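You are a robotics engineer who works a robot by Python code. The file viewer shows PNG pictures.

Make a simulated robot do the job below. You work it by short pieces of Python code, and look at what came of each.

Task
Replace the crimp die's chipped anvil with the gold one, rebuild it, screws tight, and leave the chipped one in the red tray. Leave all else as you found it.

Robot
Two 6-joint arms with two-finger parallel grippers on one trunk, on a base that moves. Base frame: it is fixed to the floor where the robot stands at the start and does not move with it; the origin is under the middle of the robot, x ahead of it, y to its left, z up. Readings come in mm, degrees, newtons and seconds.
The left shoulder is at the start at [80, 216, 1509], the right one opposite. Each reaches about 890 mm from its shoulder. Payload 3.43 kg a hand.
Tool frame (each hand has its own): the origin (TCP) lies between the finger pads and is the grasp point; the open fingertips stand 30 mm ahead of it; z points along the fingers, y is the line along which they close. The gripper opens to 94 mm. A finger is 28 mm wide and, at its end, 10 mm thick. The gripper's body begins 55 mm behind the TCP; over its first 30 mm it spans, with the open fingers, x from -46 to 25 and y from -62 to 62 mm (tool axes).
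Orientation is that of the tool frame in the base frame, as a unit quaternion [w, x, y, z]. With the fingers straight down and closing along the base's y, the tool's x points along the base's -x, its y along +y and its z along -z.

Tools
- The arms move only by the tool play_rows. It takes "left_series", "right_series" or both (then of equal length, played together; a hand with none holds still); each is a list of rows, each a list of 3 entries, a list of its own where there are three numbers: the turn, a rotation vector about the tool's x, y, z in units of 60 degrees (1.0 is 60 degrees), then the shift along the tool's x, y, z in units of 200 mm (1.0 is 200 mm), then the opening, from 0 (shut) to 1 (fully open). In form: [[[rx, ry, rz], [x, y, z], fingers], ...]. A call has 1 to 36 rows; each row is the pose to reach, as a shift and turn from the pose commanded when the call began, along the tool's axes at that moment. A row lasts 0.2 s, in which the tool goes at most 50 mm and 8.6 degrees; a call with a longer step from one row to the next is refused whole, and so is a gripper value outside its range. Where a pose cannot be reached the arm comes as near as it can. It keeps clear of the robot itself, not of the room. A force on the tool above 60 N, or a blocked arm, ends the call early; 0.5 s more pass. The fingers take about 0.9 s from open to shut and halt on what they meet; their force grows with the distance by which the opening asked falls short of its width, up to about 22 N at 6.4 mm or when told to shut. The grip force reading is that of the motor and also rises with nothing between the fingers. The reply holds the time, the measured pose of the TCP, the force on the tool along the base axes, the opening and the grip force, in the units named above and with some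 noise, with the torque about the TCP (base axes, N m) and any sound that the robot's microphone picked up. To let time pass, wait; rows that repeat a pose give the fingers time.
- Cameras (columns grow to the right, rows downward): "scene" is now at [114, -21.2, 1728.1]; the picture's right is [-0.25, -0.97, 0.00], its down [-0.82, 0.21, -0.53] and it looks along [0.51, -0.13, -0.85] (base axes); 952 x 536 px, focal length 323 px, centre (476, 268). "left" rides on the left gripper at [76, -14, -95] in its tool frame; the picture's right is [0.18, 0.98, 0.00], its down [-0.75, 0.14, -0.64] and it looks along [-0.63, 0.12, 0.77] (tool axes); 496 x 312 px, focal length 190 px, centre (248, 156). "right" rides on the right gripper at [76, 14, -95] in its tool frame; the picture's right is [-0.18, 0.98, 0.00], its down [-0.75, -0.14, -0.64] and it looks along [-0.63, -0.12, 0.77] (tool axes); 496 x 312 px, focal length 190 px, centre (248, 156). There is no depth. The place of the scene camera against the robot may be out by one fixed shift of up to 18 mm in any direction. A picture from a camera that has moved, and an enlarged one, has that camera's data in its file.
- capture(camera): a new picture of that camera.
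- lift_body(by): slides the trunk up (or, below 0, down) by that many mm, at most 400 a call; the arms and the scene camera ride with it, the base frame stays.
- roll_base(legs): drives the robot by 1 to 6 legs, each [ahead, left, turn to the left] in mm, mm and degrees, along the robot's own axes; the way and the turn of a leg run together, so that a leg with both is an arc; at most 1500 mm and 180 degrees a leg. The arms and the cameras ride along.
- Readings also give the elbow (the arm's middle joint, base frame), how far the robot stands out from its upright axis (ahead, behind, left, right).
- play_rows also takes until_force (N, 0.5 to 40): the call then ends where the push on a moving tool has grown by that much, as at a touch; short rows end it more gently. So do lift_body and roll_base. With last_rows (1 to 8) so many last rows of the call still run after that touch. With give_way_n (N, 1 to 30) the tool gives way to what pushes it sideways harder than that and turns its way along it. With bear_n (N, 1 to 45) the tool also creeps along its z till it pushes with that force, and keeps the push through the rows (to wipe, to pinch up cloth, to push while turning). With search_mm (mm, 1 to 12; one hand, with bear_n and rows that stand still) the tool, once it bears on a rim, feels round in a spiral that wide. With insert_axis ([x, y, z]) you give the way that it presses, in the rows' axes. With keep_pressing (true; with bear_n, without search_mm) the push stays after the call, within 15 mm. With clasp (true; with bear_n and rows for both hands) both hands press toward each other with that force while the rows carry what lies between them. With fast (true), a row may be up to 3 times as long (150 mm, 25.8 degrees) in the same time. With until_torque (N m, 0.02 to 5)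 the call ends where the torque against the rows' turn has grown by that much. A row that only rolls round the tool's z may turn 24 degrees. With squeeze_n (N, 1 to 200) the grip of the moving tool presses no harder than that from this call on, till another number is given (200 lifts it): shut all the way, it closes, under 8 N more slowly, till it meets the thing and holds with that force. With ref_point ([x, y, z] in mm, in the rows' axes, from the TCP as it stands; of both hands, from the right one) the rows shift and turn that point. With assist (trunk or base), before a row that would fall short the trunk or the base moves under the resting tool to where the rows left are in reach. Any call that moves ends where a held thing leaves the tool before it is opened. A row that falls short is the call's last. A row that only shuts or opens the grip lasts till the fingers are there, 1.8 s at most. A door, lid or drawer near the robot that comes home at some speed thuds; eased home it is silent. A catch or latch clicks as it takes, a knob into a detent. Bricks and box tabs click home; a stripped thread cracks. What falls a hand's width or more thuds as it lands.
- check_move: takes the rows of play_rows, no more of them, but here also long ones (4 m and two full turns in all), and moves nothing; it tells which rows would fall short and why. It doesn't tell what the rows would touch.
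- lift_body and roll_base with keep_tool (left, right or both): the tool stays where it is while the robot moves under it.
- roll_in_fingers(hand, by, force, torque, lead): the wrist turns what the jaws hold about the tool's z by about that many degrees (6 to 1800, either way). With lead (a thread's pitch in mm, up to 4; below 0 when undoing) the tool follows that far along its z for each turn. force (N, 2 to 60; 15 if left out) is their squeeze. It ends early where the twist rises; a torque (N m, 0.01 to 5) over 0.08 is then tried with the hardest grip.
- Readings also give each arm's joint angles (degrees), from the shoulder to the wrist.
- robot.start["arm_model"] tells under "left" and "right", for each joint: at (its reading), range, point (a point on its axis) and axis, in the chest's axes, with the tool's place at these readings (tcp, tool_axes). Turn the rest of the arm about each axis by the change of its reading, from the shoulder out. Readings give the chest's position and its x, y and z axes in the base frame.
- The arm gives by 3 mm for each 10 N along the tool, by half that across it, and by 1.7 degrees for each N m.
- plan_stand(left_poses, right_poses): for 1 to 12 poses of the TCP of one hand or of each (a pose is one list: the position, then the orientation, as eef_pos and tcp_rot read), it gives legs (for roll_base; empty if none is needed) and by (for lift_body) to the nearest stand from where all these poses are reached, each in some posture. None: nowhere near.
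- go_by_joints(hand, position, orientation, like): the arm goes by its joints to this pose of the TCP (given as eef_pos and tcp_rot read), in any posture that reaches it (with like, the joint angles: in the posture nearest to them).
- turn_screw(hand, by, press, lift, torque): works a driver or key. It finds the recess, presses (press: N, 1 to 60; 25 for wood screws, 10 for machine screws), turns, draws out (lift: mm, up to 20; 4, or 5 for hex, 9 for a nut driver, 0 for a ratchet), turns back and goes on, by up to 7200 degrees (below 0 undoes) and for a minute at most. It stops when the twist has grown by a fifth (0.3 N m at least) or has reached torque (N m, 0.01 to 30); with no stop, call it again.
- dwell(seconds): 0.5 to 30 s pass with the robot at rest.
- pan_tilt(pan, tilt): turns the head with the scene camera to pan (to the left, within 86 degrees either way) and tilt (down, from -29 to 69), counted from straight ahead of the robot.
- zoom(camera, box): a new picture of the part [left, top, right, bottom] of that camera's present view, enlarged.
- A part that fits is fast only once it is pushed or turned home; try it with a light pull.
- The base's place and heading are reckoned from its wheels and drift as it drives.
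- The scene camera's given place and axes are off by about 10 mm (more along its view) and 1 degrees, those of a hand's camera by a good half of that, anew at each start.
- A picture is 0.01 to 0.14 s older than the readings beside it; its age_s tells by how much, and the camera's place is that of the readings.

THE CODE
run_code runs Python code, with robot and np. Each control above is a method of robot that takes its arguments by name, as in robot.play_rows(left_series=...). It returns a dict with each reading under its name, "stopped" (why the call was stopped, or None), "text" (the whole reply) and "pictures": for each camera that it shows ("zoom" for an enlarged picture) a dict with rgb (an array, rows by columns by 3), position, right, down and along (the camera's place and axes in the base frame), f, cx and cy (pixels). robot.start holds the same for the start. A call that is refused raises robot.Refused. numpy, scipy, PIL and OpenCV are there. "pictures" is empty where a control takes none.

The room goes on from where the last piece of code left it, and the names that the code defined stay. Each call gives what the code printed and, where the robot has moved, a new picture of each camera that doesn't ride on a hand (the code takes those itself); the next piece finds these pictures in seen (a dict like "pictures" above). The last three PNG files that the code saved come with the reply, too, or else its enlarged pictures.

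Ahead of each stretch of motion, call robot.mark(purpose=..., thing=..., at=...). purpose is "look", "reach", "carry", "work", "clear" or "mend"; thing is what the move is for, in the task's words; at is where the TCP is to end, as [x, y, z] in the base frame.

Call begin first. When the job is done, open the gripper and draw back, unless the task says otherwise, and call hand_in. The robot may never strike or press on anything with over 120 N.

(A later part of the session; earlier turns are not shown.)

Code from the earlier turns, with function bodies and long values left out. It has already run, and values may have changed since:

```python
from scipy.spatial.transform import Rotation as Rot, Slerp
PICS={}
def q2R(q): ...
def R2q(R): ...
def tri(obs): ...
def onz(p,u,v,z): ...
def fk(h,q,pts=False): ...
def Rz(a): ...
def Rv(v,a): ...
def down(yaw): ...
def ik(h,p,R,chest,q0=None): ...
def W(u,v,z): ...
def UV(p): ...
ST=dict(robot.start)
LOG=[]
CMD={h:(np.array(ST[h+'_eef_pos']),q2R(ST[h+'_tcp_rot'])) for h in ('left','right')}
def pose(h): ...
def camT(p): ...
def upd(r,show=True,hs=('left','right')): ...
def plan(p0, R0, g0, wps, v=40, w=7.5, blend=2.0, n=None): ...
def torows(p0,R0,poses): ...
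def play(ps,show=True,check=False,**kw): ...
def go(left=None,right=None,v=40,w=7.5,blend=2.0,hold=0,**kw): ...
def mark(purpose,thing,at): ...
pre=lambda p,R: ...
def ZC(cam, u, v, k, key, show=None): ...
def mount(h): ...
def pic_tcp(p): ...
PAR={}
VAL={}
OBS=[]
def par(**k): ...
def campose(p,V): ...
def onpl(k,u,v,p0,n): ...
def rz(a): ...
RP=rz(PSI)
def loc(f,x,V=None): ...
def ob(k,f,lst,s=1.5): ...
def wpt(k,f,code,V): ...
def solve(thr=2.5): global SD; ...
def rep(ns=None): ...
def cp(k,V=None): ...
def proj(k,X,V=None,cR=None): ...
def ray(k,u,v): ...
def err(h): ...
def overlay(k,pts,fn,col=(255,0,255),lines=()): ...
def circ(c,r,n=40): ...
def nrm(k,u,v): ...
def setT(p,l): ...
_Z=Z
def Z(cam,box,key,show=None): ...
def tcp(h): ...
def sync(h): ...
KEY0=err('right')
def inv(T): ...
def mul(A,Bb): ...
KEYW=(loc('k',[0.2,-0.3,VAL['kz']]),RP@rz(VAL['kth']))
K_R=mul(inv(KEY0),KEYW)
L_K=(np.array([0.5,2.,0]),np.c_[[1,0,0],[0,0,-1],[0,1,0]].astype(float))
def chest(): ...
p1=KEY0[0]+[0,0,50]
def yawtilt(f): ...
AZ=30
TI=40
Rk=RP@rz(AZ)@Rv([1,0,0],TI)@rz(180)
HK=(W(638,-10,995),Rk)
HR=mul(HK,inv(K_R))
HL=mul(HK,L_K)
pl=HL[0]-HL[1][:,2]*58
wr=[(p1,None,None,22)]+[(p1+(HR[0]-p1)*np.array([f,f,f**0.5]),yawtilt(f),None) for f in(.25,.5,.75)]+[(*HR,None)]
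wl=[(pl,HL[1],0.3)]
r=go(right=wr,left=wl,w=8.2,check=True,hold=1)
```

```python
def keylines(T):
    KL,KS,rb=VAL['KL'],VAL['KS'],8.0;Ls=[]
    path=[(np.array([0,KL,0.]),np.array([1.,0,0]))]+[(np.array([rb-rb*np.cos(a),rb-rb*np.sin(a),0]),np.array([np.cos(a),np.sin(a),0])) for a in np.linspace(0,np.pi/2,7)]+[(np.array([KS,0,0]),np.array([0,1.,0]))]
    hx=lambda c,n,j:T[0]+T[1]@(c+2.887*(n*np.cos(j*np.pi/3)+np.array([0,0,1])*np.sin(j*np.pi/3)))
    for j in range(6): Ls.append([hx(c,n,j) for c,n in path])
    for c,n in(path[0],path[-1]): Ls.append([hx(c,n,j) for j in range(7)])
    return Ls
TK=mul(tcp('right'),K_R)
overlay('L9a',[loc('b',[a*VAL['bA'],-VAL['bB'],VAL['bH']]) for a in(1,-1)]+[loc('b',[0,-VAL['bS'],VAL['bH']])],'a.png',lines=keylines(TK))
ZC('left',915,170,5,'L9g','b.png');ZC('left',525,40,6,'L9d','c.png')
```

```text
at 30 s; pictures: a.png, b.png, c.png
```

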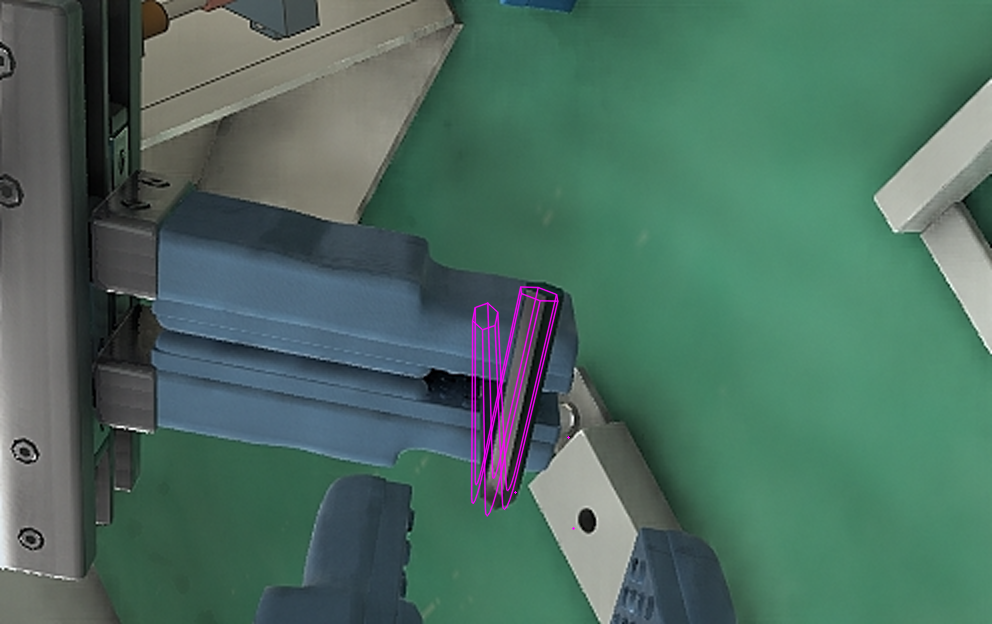

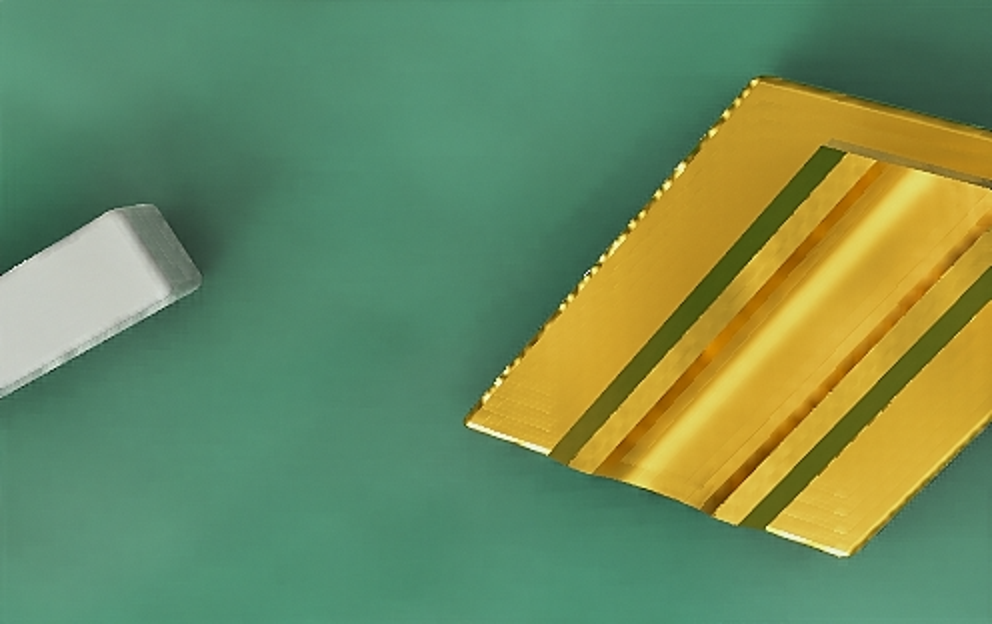

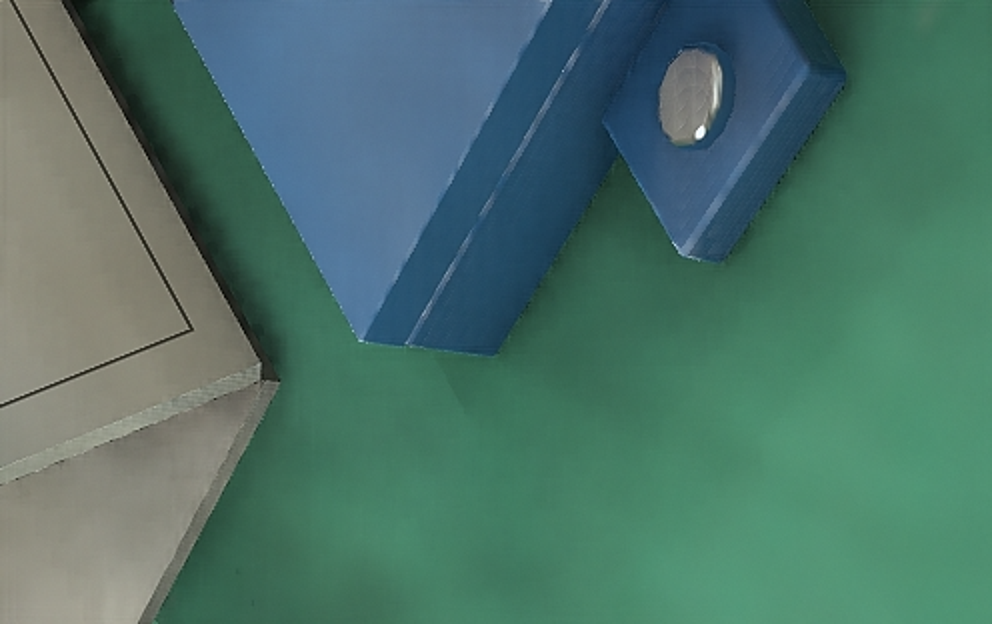

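```python
_wpt=wpt
def wpt(k,f,code,V):
    if callable(f):
        T=f(V);return T[0]+T[1]@np.array(eval(code,{},V),float)
    return _wpt(k,f,code,V)
def held(name,T0,sp=2,sr=2):
    par(**{name+a:(0,sp) for a in('x','y','z')},**{name+a:(0,sr) for a in('rx','ry','rz')})
    return lambda V=VAL:mul(T0,(np.array([V[name+a] for a in 'xyz']),Rot.from_rotvec(np.radians([V[name+'r'+a] for a in 'xyz'])).as_matrix()))
def at(T,f): return lambda V=VAL:mul(T,f(V))
kr=held('kr',K_R,0.4,0.4);fr=at(tcp('right'),kr)
ob('L9a',fr,[('KS,0,0',545,289,3)])
ob('R9a',fr,[('KS,0,0',189,177,3),('0,KM,2.5',500,437)])
ob('L9a','b',[('bA,-bB,bH',528,487),('-bA,-bB,bH',584,430),('-bA,-bB,0',622,421),('0,-bS,bH',587,520)])
ob('L9a','tool',[('FX,-14-FO,FZ',411,485),('FX,14+FO,FZ',642,528)],2.5)
ob('L9g','g',[('-gA,-gB,gH',755,75),('gA,-gB,gH',462,426),('gA,gB,gH',848,560),('-pA,-pC,pT',847,151),('pA,-pC,pT',567,465),('pA,pC,pT',737,524)],4)
ob('L9d','d',[('BA,BB,BH',360,343),('BA,BB,0',496,356),('0,EB,EZ',690,97)],2.5)
ob('R9a','b',[('-bA,bB,bH',859,398),('bA,bB,bH',970,437),('0,bS,bH',881,495)])
OBS[:]=[o if o[0] not in('L1key','L1blk','L1gold','R1die','R1key','R6a','R6b','R6c','R7a','L6key') or o[1]=='tool' else o[:5]+(o[5]*1.6,) for o in OBS]
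solve(3);rep()
TK=fr();HL=mul(TK,(np.array([0.5,2.,0]),L_K[1]))
sync('left')
mark('reach','hex key',HL[0])
r=go(left=[(*HL,0.2)],v=16,check=True,hold=1)
if r:
    err('right');err('left')
    print('key in left',mul(inv(tcp('left')),mul(tcp('right'),kr())))
    ZC('right',500,200,2.2,'R10a','b.png');ZC('left',500,280,2.4,'L10a','c.png')
```

```text
rms 1.0420778895134373
  off R1key 0,KM,kz+2.5 [11.98 -7.05]
  off L6 0,KM,kz+2.5 [7.15 4.11]
  off L6 0,-bS,bH [4.59 1.74]
  off L9d BA,BB,BH [-7.57 -0.88]
  off L9d 0,EB,EZ [-11.25   3.06]
scenetx=9.84±1.65, scenerx=0.05±0.09, scenety=4.65±1.51, scenery=-0.16±0.10, scenetz=-27.72±5.93, scenerz=-0.59±0.04, lefttx=-2.34±0.21, leftrx=0.26±0.05, leftty=2.80±0.26, leftry=-0.20±0.05, lefttz=-6.77±0.59, leftrz=-0.31±0.04, righttx=-4.94±0.17, rightrx=-0.54±0.08, rightty=-1.82±0.31, rightry=0.29±0.04, righttz=-8.82±0.57, rightrz=0.26±0.04, ox=4.83±0.20, oy=-3.57±0.30, oth=-0.39±0.04, TZ0=849.99±0.37, du=631.98±0.11, dv=-250.58±0.13, dth=-0.54±0.05, BA=44.61±0.10, BB=84.55±0.10, BH=24.85±0.30, TA=16.09±0.09, TB=76.20±0.11, TZ=93.19±0.26, TT=15.71±0.32, PB=59.98±0.14, PZ=102.85±0.35, RA=18.73±0.13, RB=42.01±0.12, RZ=34.48±0.29, SB=29.08±0.22, EB=97.13±0.19, EZ=10.68±0.44, KZ=121.05±0.51, FX=13.70±0.11, FO=0.90±0.10, FZ=30.25±0.29, ku=578.45±0.30, kv=-55.65±0.34, kth=-0.57±0.28, kz=15.80±0.32, KL=93.31±0.43, KS=33.53±0.31, KM=45.79±0.33, bu=743.75±0.19, bv=-31.40±0.17, bth=-0.70±0.14, bA=14.87±0.10, bB=39.92±0.09, bH=17.48±0.22, bS=18.03±0.11, gu=529.23±0.14, gv=58.71±0.16, gth=30.85±0.22, gA=14.87±0.09, gB=13.84±0.10, gH=6.37±0.35, pA=12.01±0.07, pB=6.84±0.17, pH=28.65±0.47, pT=30.67±0.36, pC=5.58±0.11, scenek=-0.00±0.01, scenef=0.02±0.01, leftk=0.00±0.00, leftf=0.00±0.00, rightk=0.00±0.00, rightf=0.01±0.00, krx=0.00±0.25, kry=0.13±0.28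, krz=-0.15±0.32, krrx=0.20±0.40, krry=0.25±0.40, krrz=-0.07±0.30
7 rows: every row is in reach
t 32.0 stopped: None {"left joints allow a turn about the tool's z of": [170.0, -160.0]}
  left uv [640.69 -12.73 994.2 ] F [-0.08 -0.92  0.2 ] M [-0.02  0.01 -0.01] w 18.9 gf 0.0 q [21.4, -11.3, 0.0, 104.3, 49.9, -86.9, 6.3]
  right tcp [666.93 -59.16 972.3 ] err [ 0.95 -0.66  0.24] rot err [ 0.01 -0.05  0.23] trunk [-840.0, 0.0]
  left tcp [640.69 -12.73 994.2 ] err [ 1.84 -0.34  0.46] rot err [ 0.01  0.1  -0.15] trunk [-840.0, 0.0]
key in left (array([ 0.73,  1.08, -2.58]), array([[ 1., -0., -0.],
       [-0., -0., -1.],
       [ 0.,  1., -0.]]))
at 32 s; pictures: scene, b.png, c.png
```

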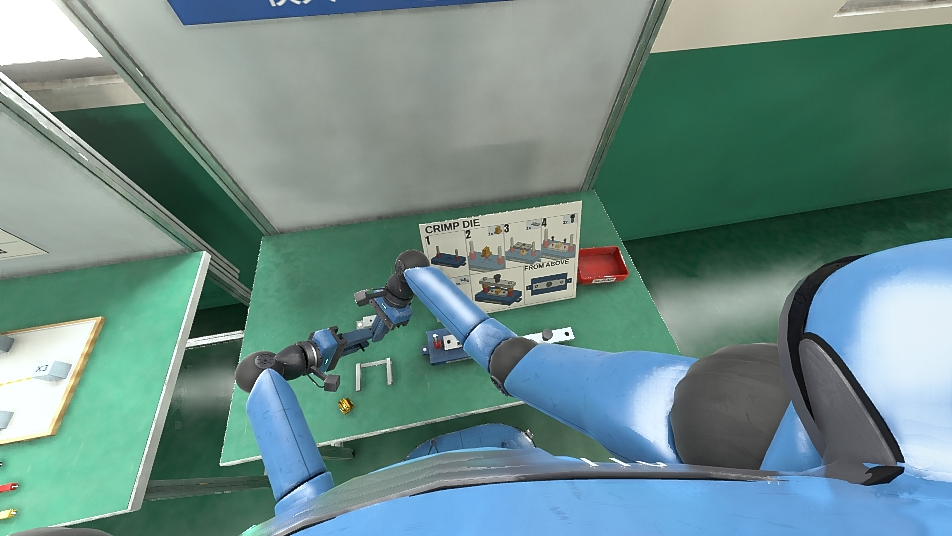

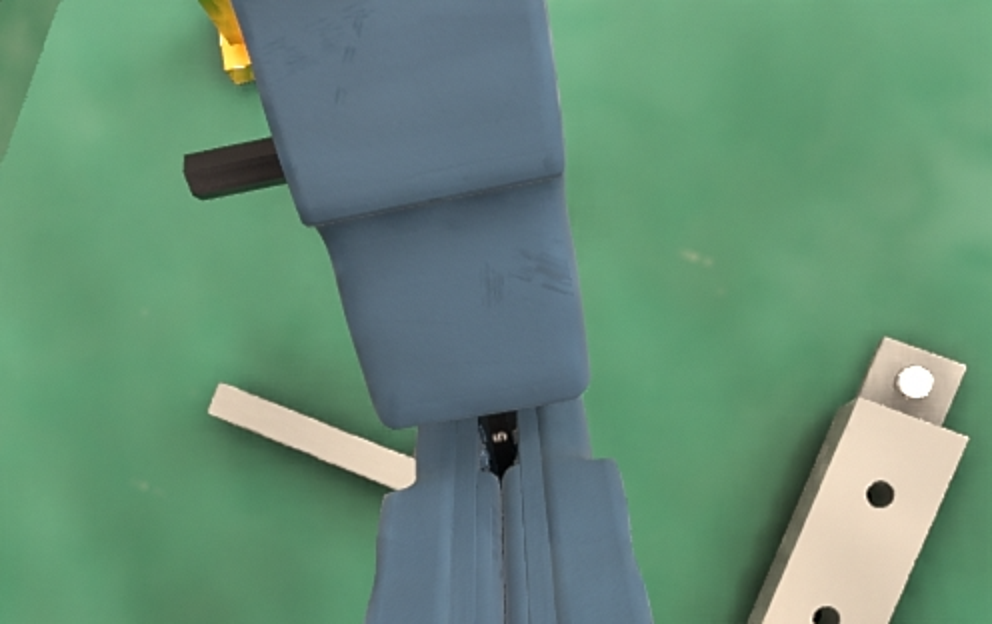

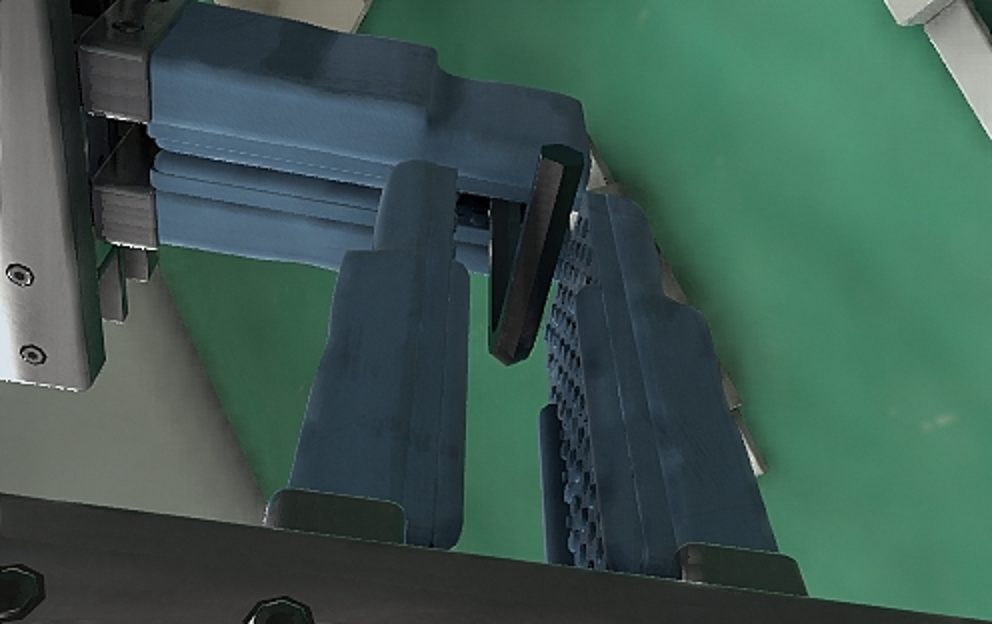

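```python
for c in('left','right','scene'): PAR[c+'k']=(0,.001)
fr=at(tcp('right'),kr)
ob('L10a',fr,[('KS,0,0',563,153,3)]);solve(9)
TK=fr();overlay('L10a',[],'a.png',lines=keylines(TK))
HL=mul(TK,(np.array([0.3,2.5,0]),L_K[1]))
sync('left')
r=go(left=[(HL[0],None,0)],blend=0,hold=1)
print('key in left',mul(inv(tcp('left')),mul(tcp('right'),kr())))
ZC('right',500,200,2.2,'R11a','b.png');ZC('left',500,280,2.4,'L11a','c.png')
```

```text
rms 1.0457784587719339
t 32.7 stopped: None {"left joints allow a turn about the tool's z of": [170.0, -160.0]}
  left uv [639.59 -12.91 994.7 ] F [-0.18 -0.57  0.3 ] M [-0.   -0.01  0.01] w 8.2 gf 22.1 q [21.2, -11.6, 0.0, 104.7, 49.4, -86.7, 6.3]
key in left (array([-0.46,  0.82, -1.95]), array([[ 1.  ,  0.  , -0.01],
       [-0.01, -0.01, -1.  ],
       [-0.  ,  1.  , -0.01]]))
at 33 s; pictures: scene, a.png, b.png, c.png
```

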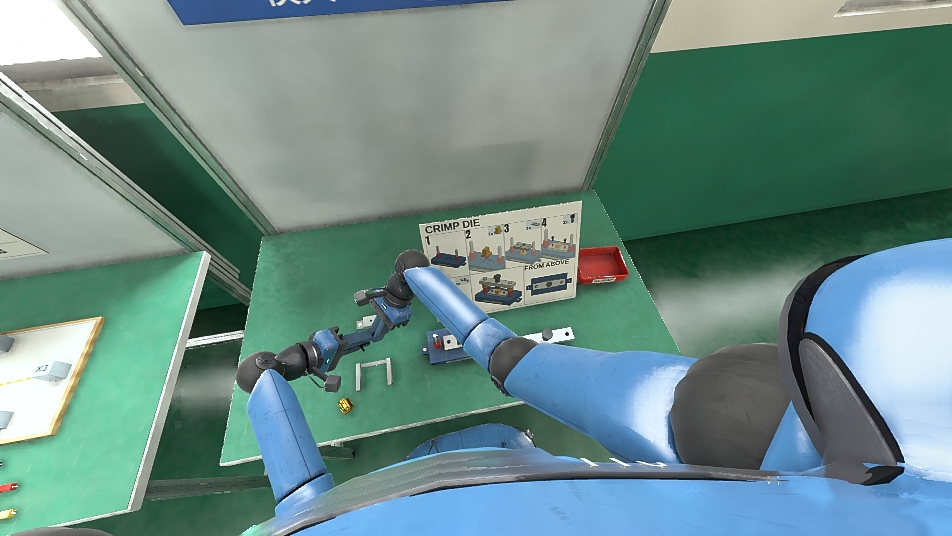

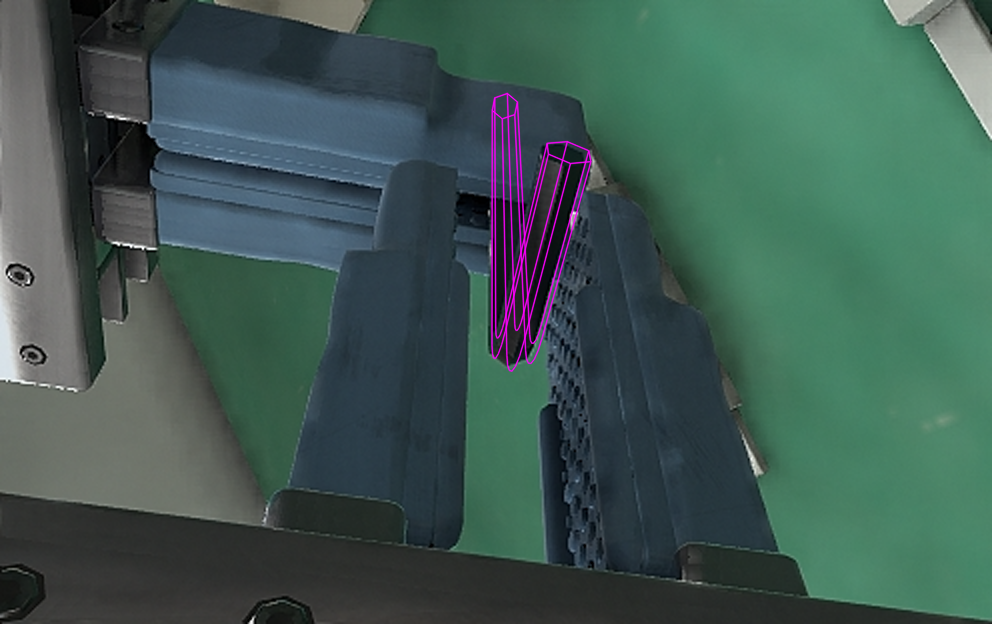

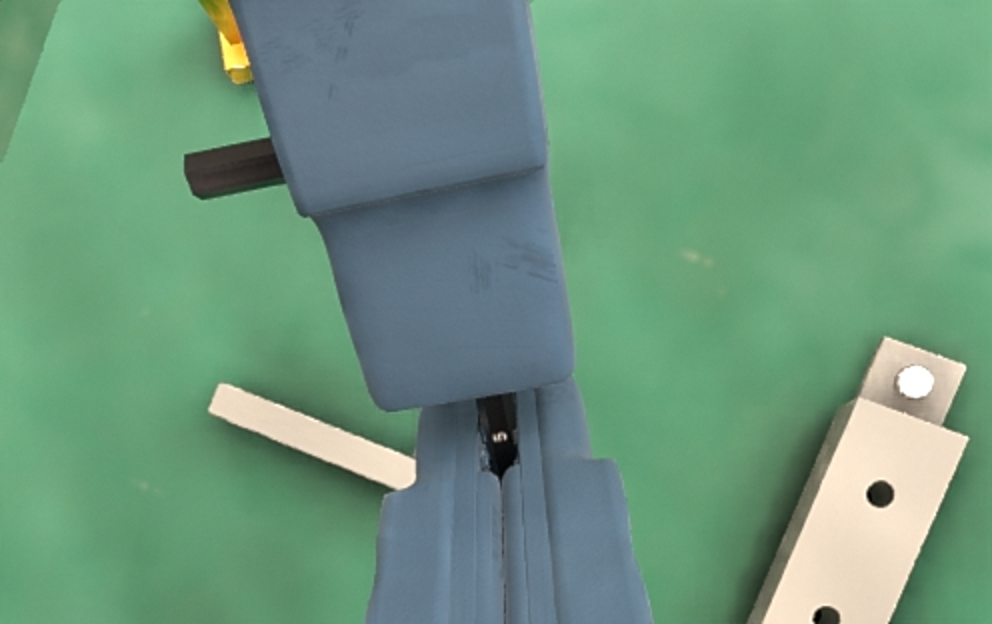

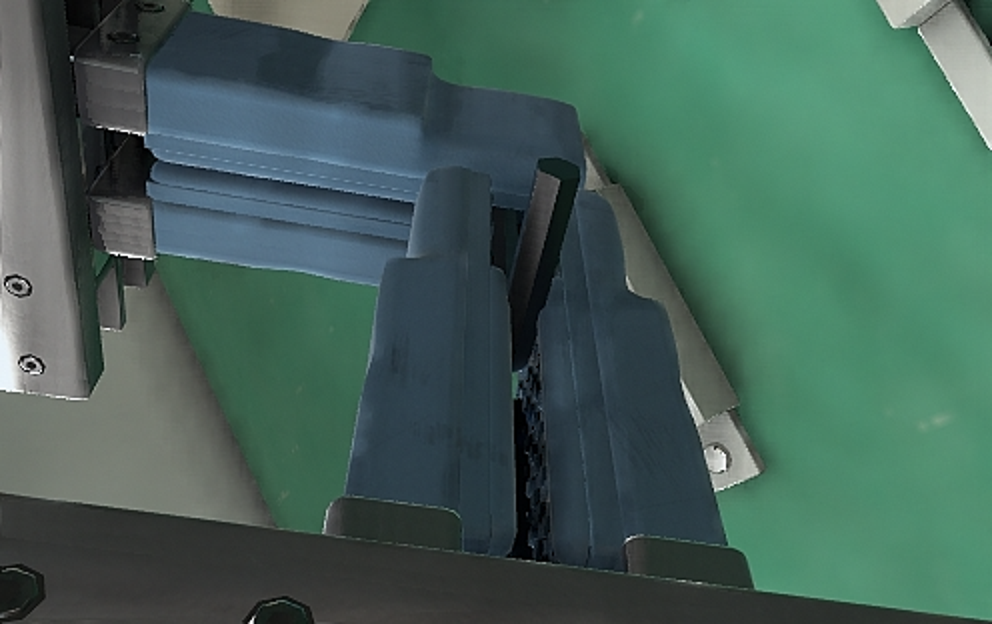

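```python
def intool(k,u,v,ax,val,h=None):
    T=PICS[k]['tcp'] if h is None else PICS[k]['hands'][h]
    c,d=ray(k,u,v);c=T[1].T@(c-T[0]);d=T[1].T@d;return c+d*(val-c[ax])/d[ax]
print('rib end',intool('L11a',491,266,0,13.7),'tip',intool('L11a',490,173,0,13.7),'short tip',intool('L11a',558,168,1,0))
TK=mul(tcp('right'),kr());sync('left')
pL,RL=tcp('left');k=mul(inv((pL,RL)),TK)[0]
p=pL+RL@np.array([0,0.4,k[2]-13.3])
mark('mend','hex key',p)
r=go(left=[(None,None,0.17)],blend=0,show=False)
r=go(left=[(p,None,None)],v=8,blend=1,hold=1)
k=mul(inv(tcp('left')),mul(tcp('right'),kr()));print('key in left',k)
p=CMD['left'][0]+RL@np.array([k[0][0]+0.3,0,k[0][2]-13.3])
r=go(left=[(p,None,0)],blend=0,hold=1)
k=mul(inv(tcp('left')),mul(tcp('right'),kr()));print('key in left',k)
ZC('right',500,200,2.2,'R12a','b.png');ZC('left',500,230,2.4,'L12a','c.png')
```

```text
rib end [13.7  -4.72  3.23] tip [13.7  -4.94 30.43] short tip [31.28  0.   -1.21]
t 34.4 stopped: None {"left joints allow a turn about the tool's z of": [170.0, -160.0]}
  left uv [ 633.38   -2.19 1003.3 ] F [0.5  0.26 0.  ] M [-0.03 -0.01  0.03] w 16.1 gf 0.0 q [23.7, -11.8, 0.0, 106.6, 49.6, -89.7, 5.9]
key in left (array([-0.35, -0.57, 13.  ]), array([[ 1.  ,  0.  , -0.01],
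       [-0.01, -0.01, -1.  ],
       [-0.  ,  1.  , -0.01]]))
t 35.4 stopped: None {"left joints allow a turn about the tool's z of": [170.0, -160.0]}
  left uv [ 633.45   -0.96 1003.2 ] F [-0.46 -0.48  0.8 ] M [-0.04 -0.03 -0.03] w 4.7 gf 22.0 q [23.7, -11.8, 0.0, 106.7, 49.7, -89.8, 6.0]
key in left (array([ 0.15, -1.21, 13.79]), array([[ 1.  , -0.  , -0.01],
       [-0.01, -0.  , -1.  ],
       [ 0.  ,  1.  , -0.  ]]))
at 35 s; pictures: scene, b.png, c.png
```

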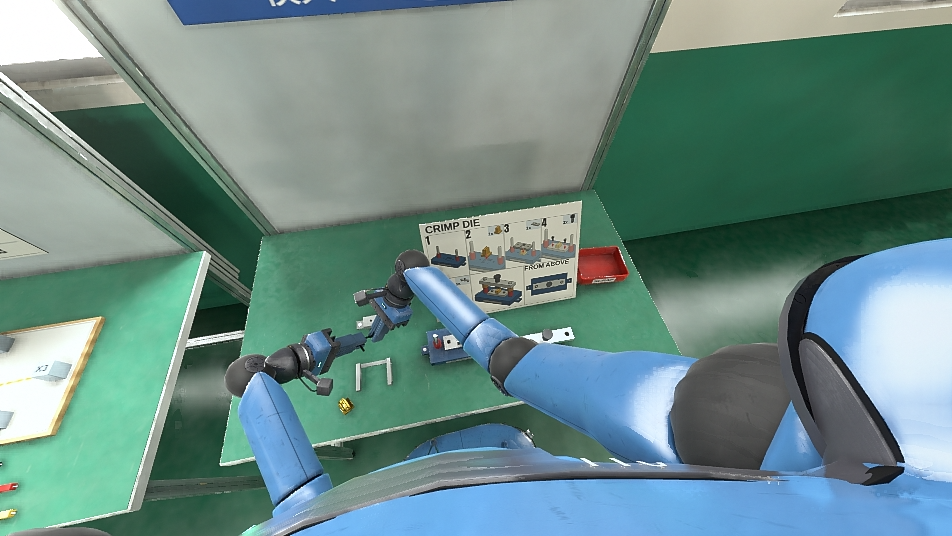

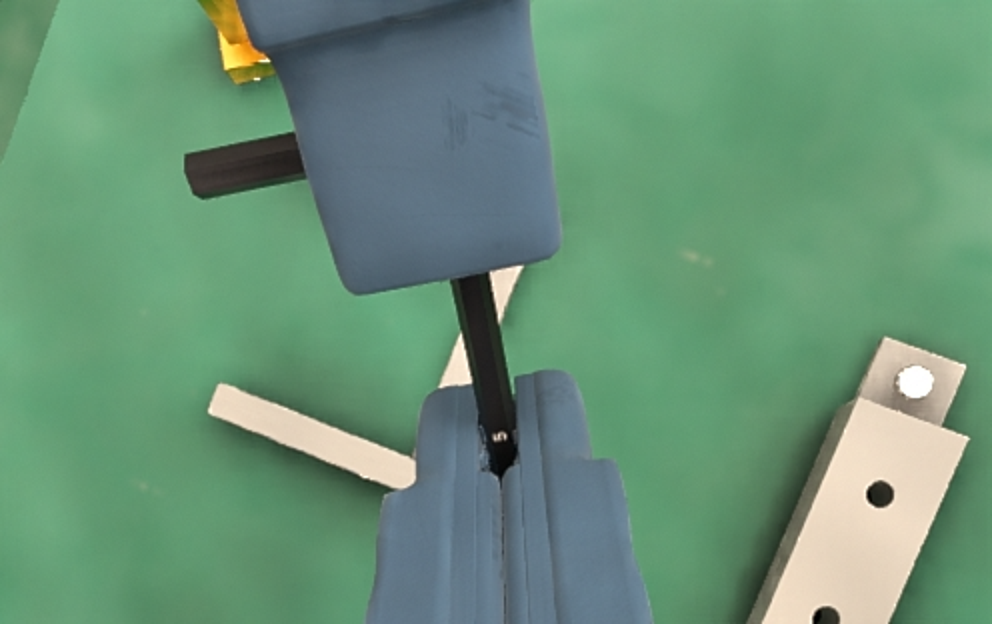

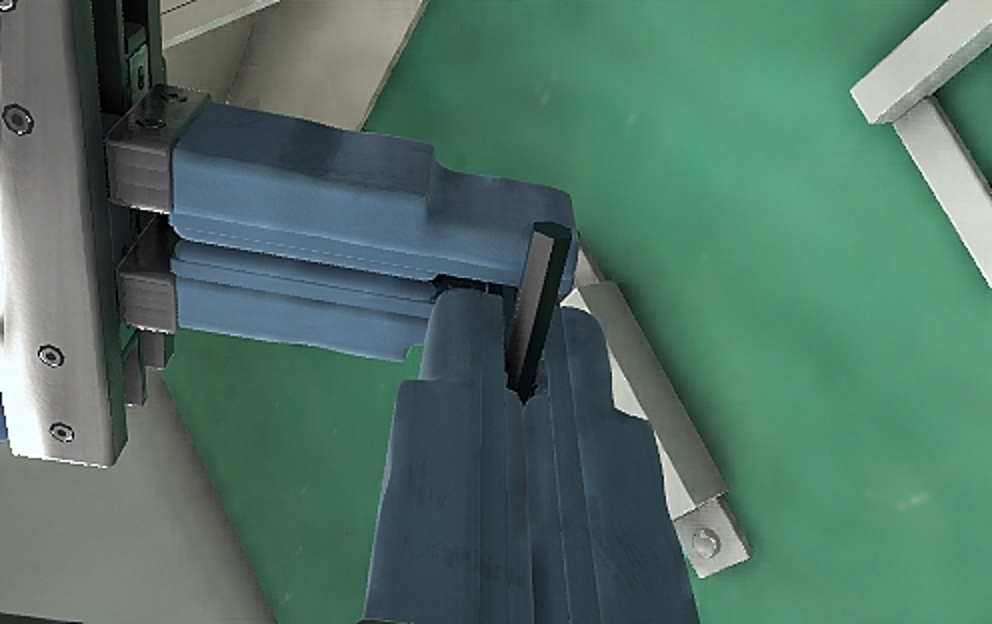

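```python
print('short tip',intool('L12a',551,230,1,0))
pL,RL=CMD['left']
p=pL+RL@np.array([0.3,-0.4,6.0])
mark('mend','hex key',p)
r=go(left=[(None,None,0.13)],blend=0,show=False)
r=go(left=[(p,None,None)],v=6,blend=0,show=False)
r=go(left=[(None,None,0)],blend=0,hold=1)
k=mul(inv(tcp('left')),mul(tcp('right'),kr()));print('key in left',k)
ZC('left',500,230,2.4,'L13a','a.png')
mark('work','hex key',p-RL[:,2]*3)
r=go(left=[(p-RL[:,2]*3.5,None,None)],v=2,blend=0,hold=2)
print('F tool',RL.T@np.array(r['left_mean force']),RL.T@np.array(r['right_mean force']))
k=mul(inv(tcp('left')),mul(tcp('right'),kr()));print('key in left',k)
ZC('right',500,200,2.2,'R14a','b.png');ZC('left',500,230,2.4,'L14a','c.png')
```

```text
short tip [31.26  0.   15.91]
t 38.2 stopped: None {'left_mean force': [0.08, -0.21, -0.05], 'right_mean force': [0.14, 0.09, -0.28], "left joints allow a turn about the tool's z of": [170.0, -160.0]}
  left uv [635.09  -5.45 998.4 ] F [-0.07  0.13  1.3 ] M [-0.01 -0.04 -0.01] w 4.3 gf 22.3 q [22.8, -11.7, 0.0, 105.8, 49.7, -88.7, 6.0]
key in left (array([-0.84, -2.  ,  7.05]), array([[ 1.  ,  0.  , -0.01],
       [-0.01, -0.  , -1.  ],
       [-0.  ,  1.  , -0.  ]]))
t 39.1 stopped: None {'left_mean force': [3.94, -1.58, -3.35], 'right_mean force': [-4.36, 1.63, 3.19], "left joints allow a turn about the tool's z of": [170.0, -160.0]}
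  left uv [ 635.62   -4.77 1001.4 ] F [ 3.6 -2.9 -3.9] M [-0.01 -0.03  0.04] w 4.3 gf 22.4 q [23.0, -11.8, 0.0, 106.2, 49.6, -88.9, 6.1]
F tool [-1.49  0.01  5.2 ] [ 1.74  0.33 -5.36]
key in left (array([-0.57, -0.07,  7.18]), array([[ 1.  ,  0.  , -0.01],
       [-0.01, -0.  , -1.  ],
       [-0.  ,  1.  , -0.  ]]))
at 39 s; pictures: scene, a.png, b.png, c.png
```

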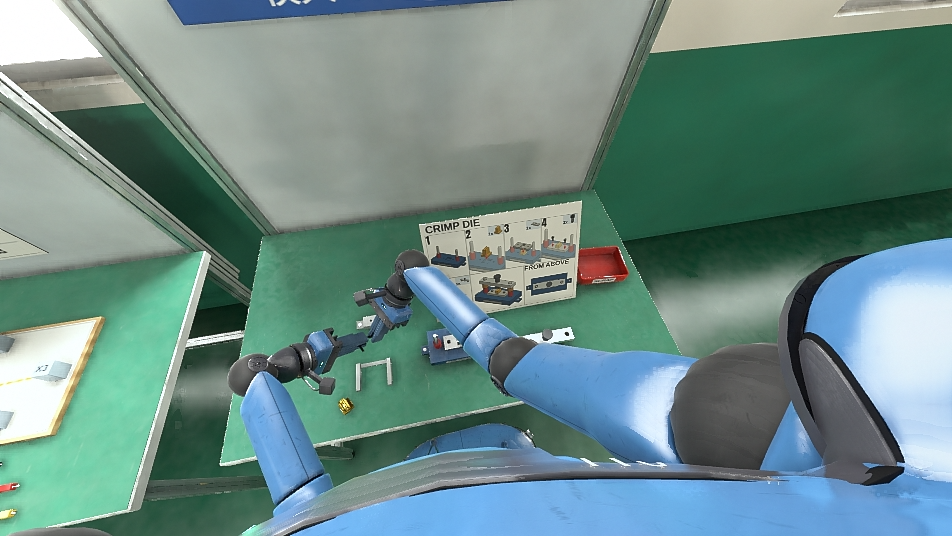

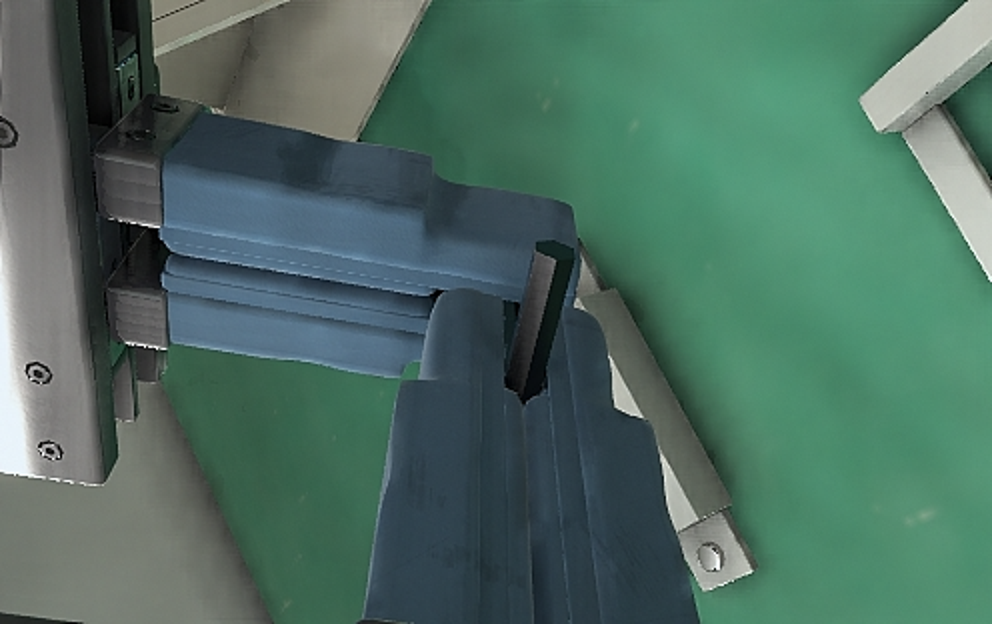

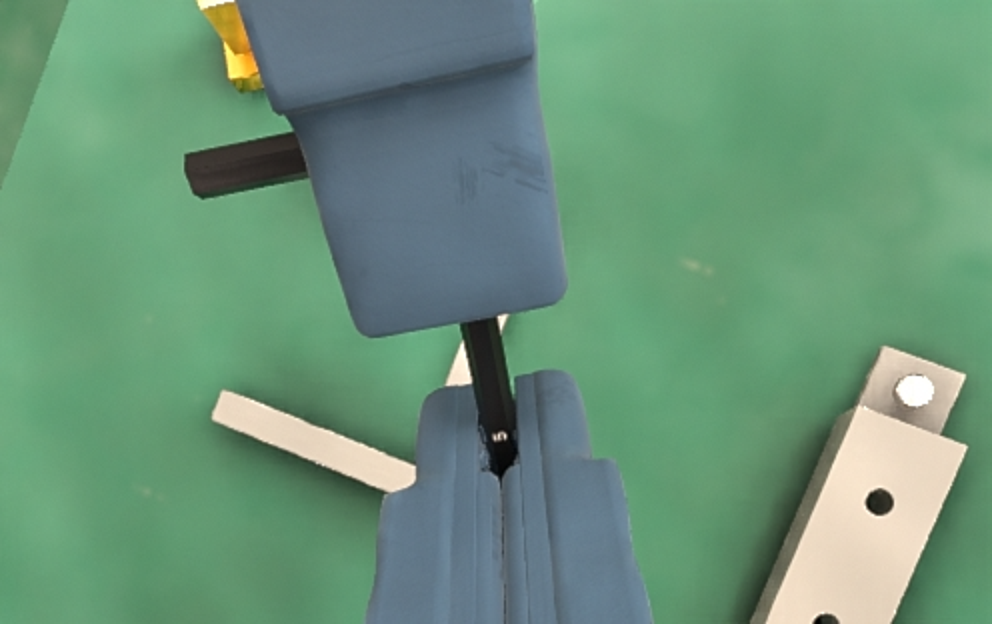

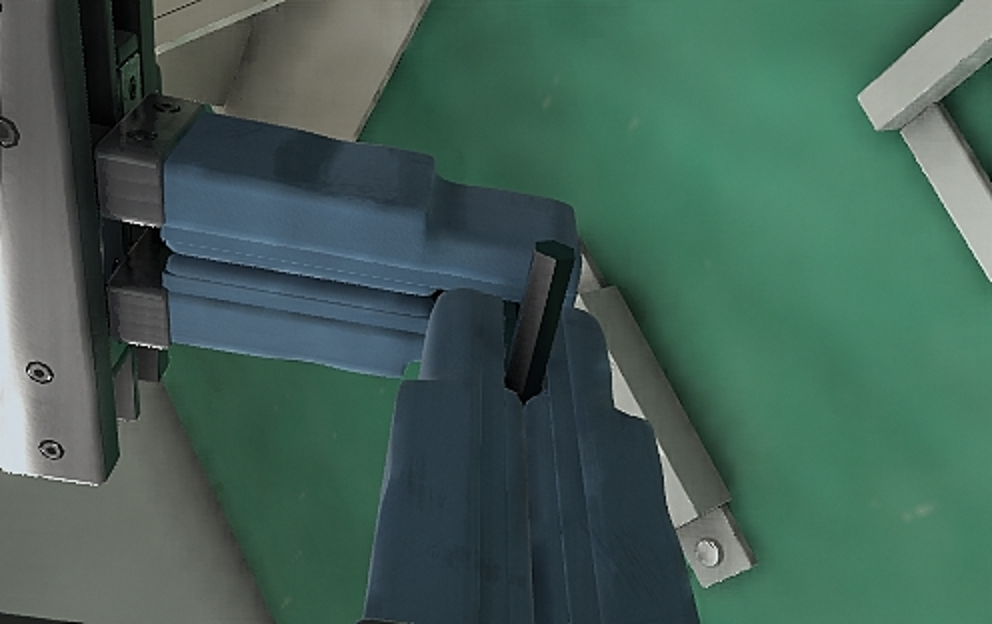

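```python
def fkw(h,l):
    p,R=fk(h,l[h+'_joint angles']);C=np.array(l['chest axes']).T;return np.array(l['chest position'])+C@p,C@R
for l in LOG[2:]: print(l['time_s'],UV(l['left_eef_pos']),UV(fkw('left',l)[0]),l['left_tcp_rot'],UV(l['right_eef_pos']),UV(fkw('right',l)[0]),l['right_tcp_rot'])
print(UV(CMD['left'][0]),UV(CMD['right'][0]))
```

```text
5.7 [ 579.72  253.61 1004.  ] [ 579.69  254.1  1003.61] [0.0, -0.058, 0.998, -0.001] [ 589.73 -344.39 1029.3 ] [ 588.35 -342.23 1029.33] [0.0, -0.354, 0.935, 0.0]
8.2 [ 577.68  253.1  1003.6 ] [ 578.25  254.01 1003.74] [0.001, -0.058, 0.998, -0.002] [ 630.46 -250.01 1023.  ] [ 628.92 -249.54 1022.29] [0.0, 0.8, -0.6, -0.001]
9.7 [ 577.68  253.1  1003.7 ] [ 578.33  253.93 1003.74] [0.001, -0.058, 0.998, -0.002] [ 631.79 -249.8   960.  ] [ 630.79 -249.68  959.12] [0.001, 0.8, -0.6, -0.001]
11.5 [ 577.55  253.03 1003.7 ] [ 578.19  253.97 1003.86] [0.001, -0.058, 0.998, -0.002] [ 631.75 -249.58  959.9 ] [ 630.83 -249.23  959.2 ] [0.001, 0.801, -0.599, -0.001]
13.8 [ 577.96  253.01 1003.6 ] [ 578.54  253.92 1003.67] [0.0, -0.058, 0.998, -0.002] [ 631.68 -249.13 1029.1 ] [ 630.   -249.91 1028.43] [0.001, 0.801, -0.599, -0.001]
16.5 [ 577.9   252.82 1003.7 ] [ 578.49  253.78 1003.8 ] [0.0, -0.058, 0.998, -0.002] [ 590.15 -479.66  913.8 ] [ 588.98 -479.58  914.9 ] [0.002, 0.801, -0.599, -0.001]
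18.3 [ 579.2   252.94 1003.7 ] [ 578.69  252.04 1003.94] [0.0, -0.058, 0.998, -0.002] [ 591.19 -481.03  905.9 ] [ 589.56 -481.4   905.95] [0.002, 0.801, -0.599, -0.001]
19.0 [ 577.77  253.38 1003.5 ] [ 579.2   252.83 1003.68] [0.001, -0.058, 0.998, -0.002] [ 591.25 -480.84  905.7 ] [ 590.69 -480.78  905.35] [0.001, 0.801, -0.599, -0.001]
22.7 [ 577.83  253.26 1003.6 ] [ 579.21  252.71 1003.62] [0.001, -0.058, 0.998, -0.002] [576.41   2.46 947.5 ] [576.61   2.35 946.2 ] [-0.002, 0.804, -0.594, 0.0]
24.2 [ 577.86  253.35 1003.5 ] [ 579.24  252.81 1003.54] [0.001, -0.058, 0.998, -0.002] [579.82   1.3  881.8 ] [580.23   2.32 881.87] [0.001, 0.801, -0.598, 0.001]
25.0 [ 577.86  253.35 1003.6 ] [ 579.21  252.71 1003.58] [0.001, -0.058, 0.998, -0.002] [579.32   2.08 884.2 ] [578.88   1.74 883.11] [0.001, 0.801, -0.598, 0.001]
30.3 [ 615.35   26.83 1030.  ] [ 616.67   25.74 1030.42] [0.168, -0.364, 0.83, -0.388] [666.71 -59.2  972.3 ] [666.46 -59.56 970.2 ] [-0.32, 0.344, 0.874, 0.124]
32.0 [640.69 -12.73 994.2 ] [640.64 -12.9  993.9 ] [0.17, -0.361, 0.83, -0.388] [666.93 -59.16 972.3 ] [667.24 -59.17 971.05] [-0.32, 0.344, 0.874, 0.124]
32.7 [639.59 -12.91 994.7 ] [639.31 -13.33 993.4 ] [0.172, -0.361, 0.832, -0.384] [667.03 -59.19 972.3 ] [667.24 -59.17 971.06] [-0.32, 0.344, 0.874, 0.124]
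33.5 [640.09 -12.64 994.3 ] [639.45 -13.25 992.78] [0.172, -0.361, 0.832, -0.384] [667.03 -59.19 972.3 ] [667.29 -59.14 971.01] [-0.32, 0.344, 0.874, 0.124]
34.4 [ 633.38   -2.19 1003.3 ] [ 633.5    -2.42 1003.03] [0.172, -0.361, 0.832, -0.384] [666.93 -59.16 972.3 ] [667.26 -59.08 971.05] [-0.32, 0.344, 0.874, 0.124]
35.4 [ 633.45   -0.96 1003.2 ] [ 633.53   -2.71 1003.81] [0.171, -0.361, 0.832, -0.386] [667.06 -59.1  972.2 ] [667.62 -58.92 971.  ] [-0.32, 0.344, 0.874, 0.124]
36.4 [ 633.7    -0.83 1002.9 ] [ 633.31   -2.81 1003.23] [0.171, -0.361, 0.832, -0.386] [667.03 -59.19 972.3 ] [667.31 -59.09 971.01] [-0.32, 0.344, 0.874, 0.124]
37.2 [634.84  -5.58 998.4 ] [635.15  -6.76 999.84] [0.171, -0.361, 0.832, -0.386] [667.03 -59.19 972.2 ] [667.31 -59.09 971.02] [-0.32, 0.344, 0.874, 0.124]
38.2 [635.09  -5.45 998.4 ] [635.62  -6.83 999.44] [0.172, -0.36, 0.832, -0.386] [667.06 -59.1  972.2 ] [667.35 -59.13 970.45] [-0.321, 0.345, 0.873, 0.125]
39.1 [ 635.62   -4.77 1001.4 ] [ 634.98   -5.68 1000.92] [0.171, -0.362, 0.831, -0.385] [666.96 -57.39 973.5 ] [666.57 -57.55 972.25] [-0.322, 0.343, 0.873, 0.125]
[ 634.32   -4.43 1003.13] [665.98 -58.51 972.06]
at 39 s; pictures: none, as the robot has not moved
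```

```python
C0=np.array([280.0,-130.6,1508.0])
def fkw(h,l):
    p,R=fk(h,l[h+'_joint angles']);C=np.array(l['chest axes']).T;U,_,V_=np.linalg.svd(C@R)
    c=(C0 if l['time_s']>4 else np.array([-0.4,0,1508.8]))+1508*C[:,2]*[1,1,0]
    c=c+[0,0,-l['trunk travel left (down, up)'][1]]
    return c+C@p,U@V_
def est(h,l,wf=0.75):
    a,A=fkw(h,l);b,Bm=np.array(l[h+'_eef_pos']),q2R(l[h+'_tcp_rot'])
    return wf*a+(1-wf)*b,Rot.from_matrix([A,Bm]).mean([wf,1-wf]).as_matrix()
TM={'0':0,'1':5.7,'2':8.2,'3':11.5,'4':13.8,'5':18.3,'6':22.7,'7':24.2,'8':25.0,'9':30.3,'10':32.0,'11':32.7,'12':35.4,'13':38.2,'14':39.1}
import re
LT={l['time_s']:l for l in LOG}
def setT(p,l,wf=0.75):
    h=p['cam'];p['hands']={g:est(g,l,wf) for g in('left','right')};p['log']=dict(l)
    if h=='scene': return
    P,R=p['hands'][h];t,M=mount(h);p['tcp']=(P,R);p['T']=(P+R@t,R@M)
def Z(cam,box,key,show=None):
    p=_Z(cam,box,key,show);setT(p,{k:v for k,v in ST.items() if k!='pictures'});return p
def tcp(h): return est(h,ST)
def inh(k,h,f=None): return lambda V=VAL:(mul(PICS[k]['hands'][h],f(V)) if f else PICS[k]['hands'][h])
OBS[:]=[(o[0],inh(o[0],'right',kr))+o[2:] if callable(o[1]) else ((o[0],inh(o[0],'right'))+o[2:] if isinstance(o[1],tuple) else o) for o in OBS]
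for wf in(1,0.5,0.75):
    for k,p in PICS.items():
        if k!='tmp': setT(p,LT[19.0 if k=='R5a' else TM[re.match(r'.(\d+)',k).group(1)]],wf)
    print(wf);solve(4)
rep()
for t in (35.4,38.2,39.1): print(mul(inv(est('left',LT[t])),mul(est('right',LT[t]),kr()))[0])
KEY0=est('right',LT[25.0]);TOP0=est('right',LT[11.5]);print(UV(KEY0[0]),UV(TOP0[0]))
err('left');err('right')
```

```text
1
rms 0.9243907189130153
0.5
rms 0.8549963979408988
0.75
rms 0.8546443647906236
scenetx=10.22±1.41, scenerx=-0.03±0.07, scenety=3.64±1.21, scenery=-0.17±0.09, scenetz=-24.10±4.25, scenerz=-0.55±0.04, lefttx=-2.53±0.19, leftrx=0.27±0.05, leftty=2.90±0.23, leftry=-0.13±0.05, lefttz=-6.92±0.52, leftrz=-0.35±0.04, righttx=-4.22±0.17, rightrx=-0.73±0.07, rightty=-2.15±0.28, rightry=0.11±0.04, righttz=-7.79±0.55, rightrz=0.05±0.04, ox=4.92±0.19, oy=-3.02±0.27, oth=-0.46±0.04, TZ0=850.41±0.34, du=631.58±0.11, dv=-250.59±0.13, dth=-0.59±0.05, BA=44.81±0.09, BB=84.46±0.10, BH=24.48±0.28, TA=16.07±0.08, TB=76.05±0.11, TZ=92.90±0.26, TT=15.70±0.32, PB=59.95±0.14, PZ=102.80±0.33, RA=18.87±0.12, RB=41.93±0.11, RZ=34.35±0.28, SB=28.98±0.21, EB=97.15±0.18, EZ=10.19±0.41, KZ=120.51±0.52, FX=13.69±0.11, FO=0.92±0.09, FZ=30.06±0.28, ku=578.31±0.28, kv=-54.98±0.32, kth=-0.46±0.27, kz=15.96±0.28, KL=92.78±0.41, KS=33.14±0.30, KM=45.39±0.31, bu=743.46±0.19, bv=-31.31±0.15, bth=-0.67±0.13, bA=14.77±0.10, bB=39.87±0.09, bH=17.63±0.21, bS=17.99±0.11, gu=529.32±0.14, gv=58.70±0.15, gth=30.94±0.22, gA=14.87±0.08, gB=13.79±0.10, gH=6.55±0.33, pA=12.01±0.07, pB=6.85±0.17, pH=28.93±0.46, pT=30.92±0.34, pC=5.55±0.11, scenek=-0.00±0.00, scenef=0.02±0.00, leftk=0.00±0.00, leftf=0.00±0.00, rightk=0.00±0.00, rightf=0.01±0.00, krx=-0.12±0.25, kry=0.11±0.28, krz=0.93±0.33, krrx=0.14±0.39, krry=-0.26±0.40, krrz=0.08±0.30
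[-1.05 -0.17 13.91]
[-1.21 -0.33  7.76]
[-1.13 -0.07  7.32]
[578.81   2.39 883.53] [ 631.58 -249.67  959.37]
  left tcp [ 634.94   -4.96 1001.19] err [ 0.62 -0.52 -1.94] rot err [-0.12  0.04 -0.03] trunk [-840.0, 0.0]
  right tcp [666.47 -57.02 972.71] err [0.49 1.49 0.65] rot err [0.27 0.04 0.22] trunk [-840.0, 0.0]
at 39 s; pictures: none, as the robot has not moved
```

```python
HAND={'left':CMD['left'],'right':CMD['right']}
pR,RR=CMD['right']
mark('clear','hex key',pR-RR[:,2]*45)
r=go(right=[(None,None,0.3)],blend=0,show=False)
r=go(right=[(pR-RR[:,2]*45,None,0.55)],v=22,blend=1,check=True)
err('left');err('right')
ZC('right',500,170,2.2,'R15a','b.png');ZC('left',500,170,4,'L15a','c.png');ZC('scene',372,335,10,'S15a','a.png')
```

```text
4 rows: every row is in reach
t 42.2 stopped: None {"right joints allow a turn about the tool's z of": [80.0, -260.0]}
  right uv [ 682.16  -83.35 1005.4 ] F [ 0.27 -0.82 -0.1 ] M [0.02 0.02 0.01] w 52.5 gf 0.1 q [-25.1, 21.4, 0.0, 71.1, 40.4, -93.9, 89.8]
  left tcp [ 633.61   -4.88 1002.22] err [-0.72 -0.45 -0.91] rot err [-0.08  0.08 -0.14] trunk [-840.0, 0.0]
  right tcp [ 681.76  -83.55 1005.  ] err [ 1.29  0.1  -1.46] rot err [0.11 0.22 0.23] trunk [-840.0, 0.0]
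at 42 s; pictures: scene, b.png, c.png, a.png
```

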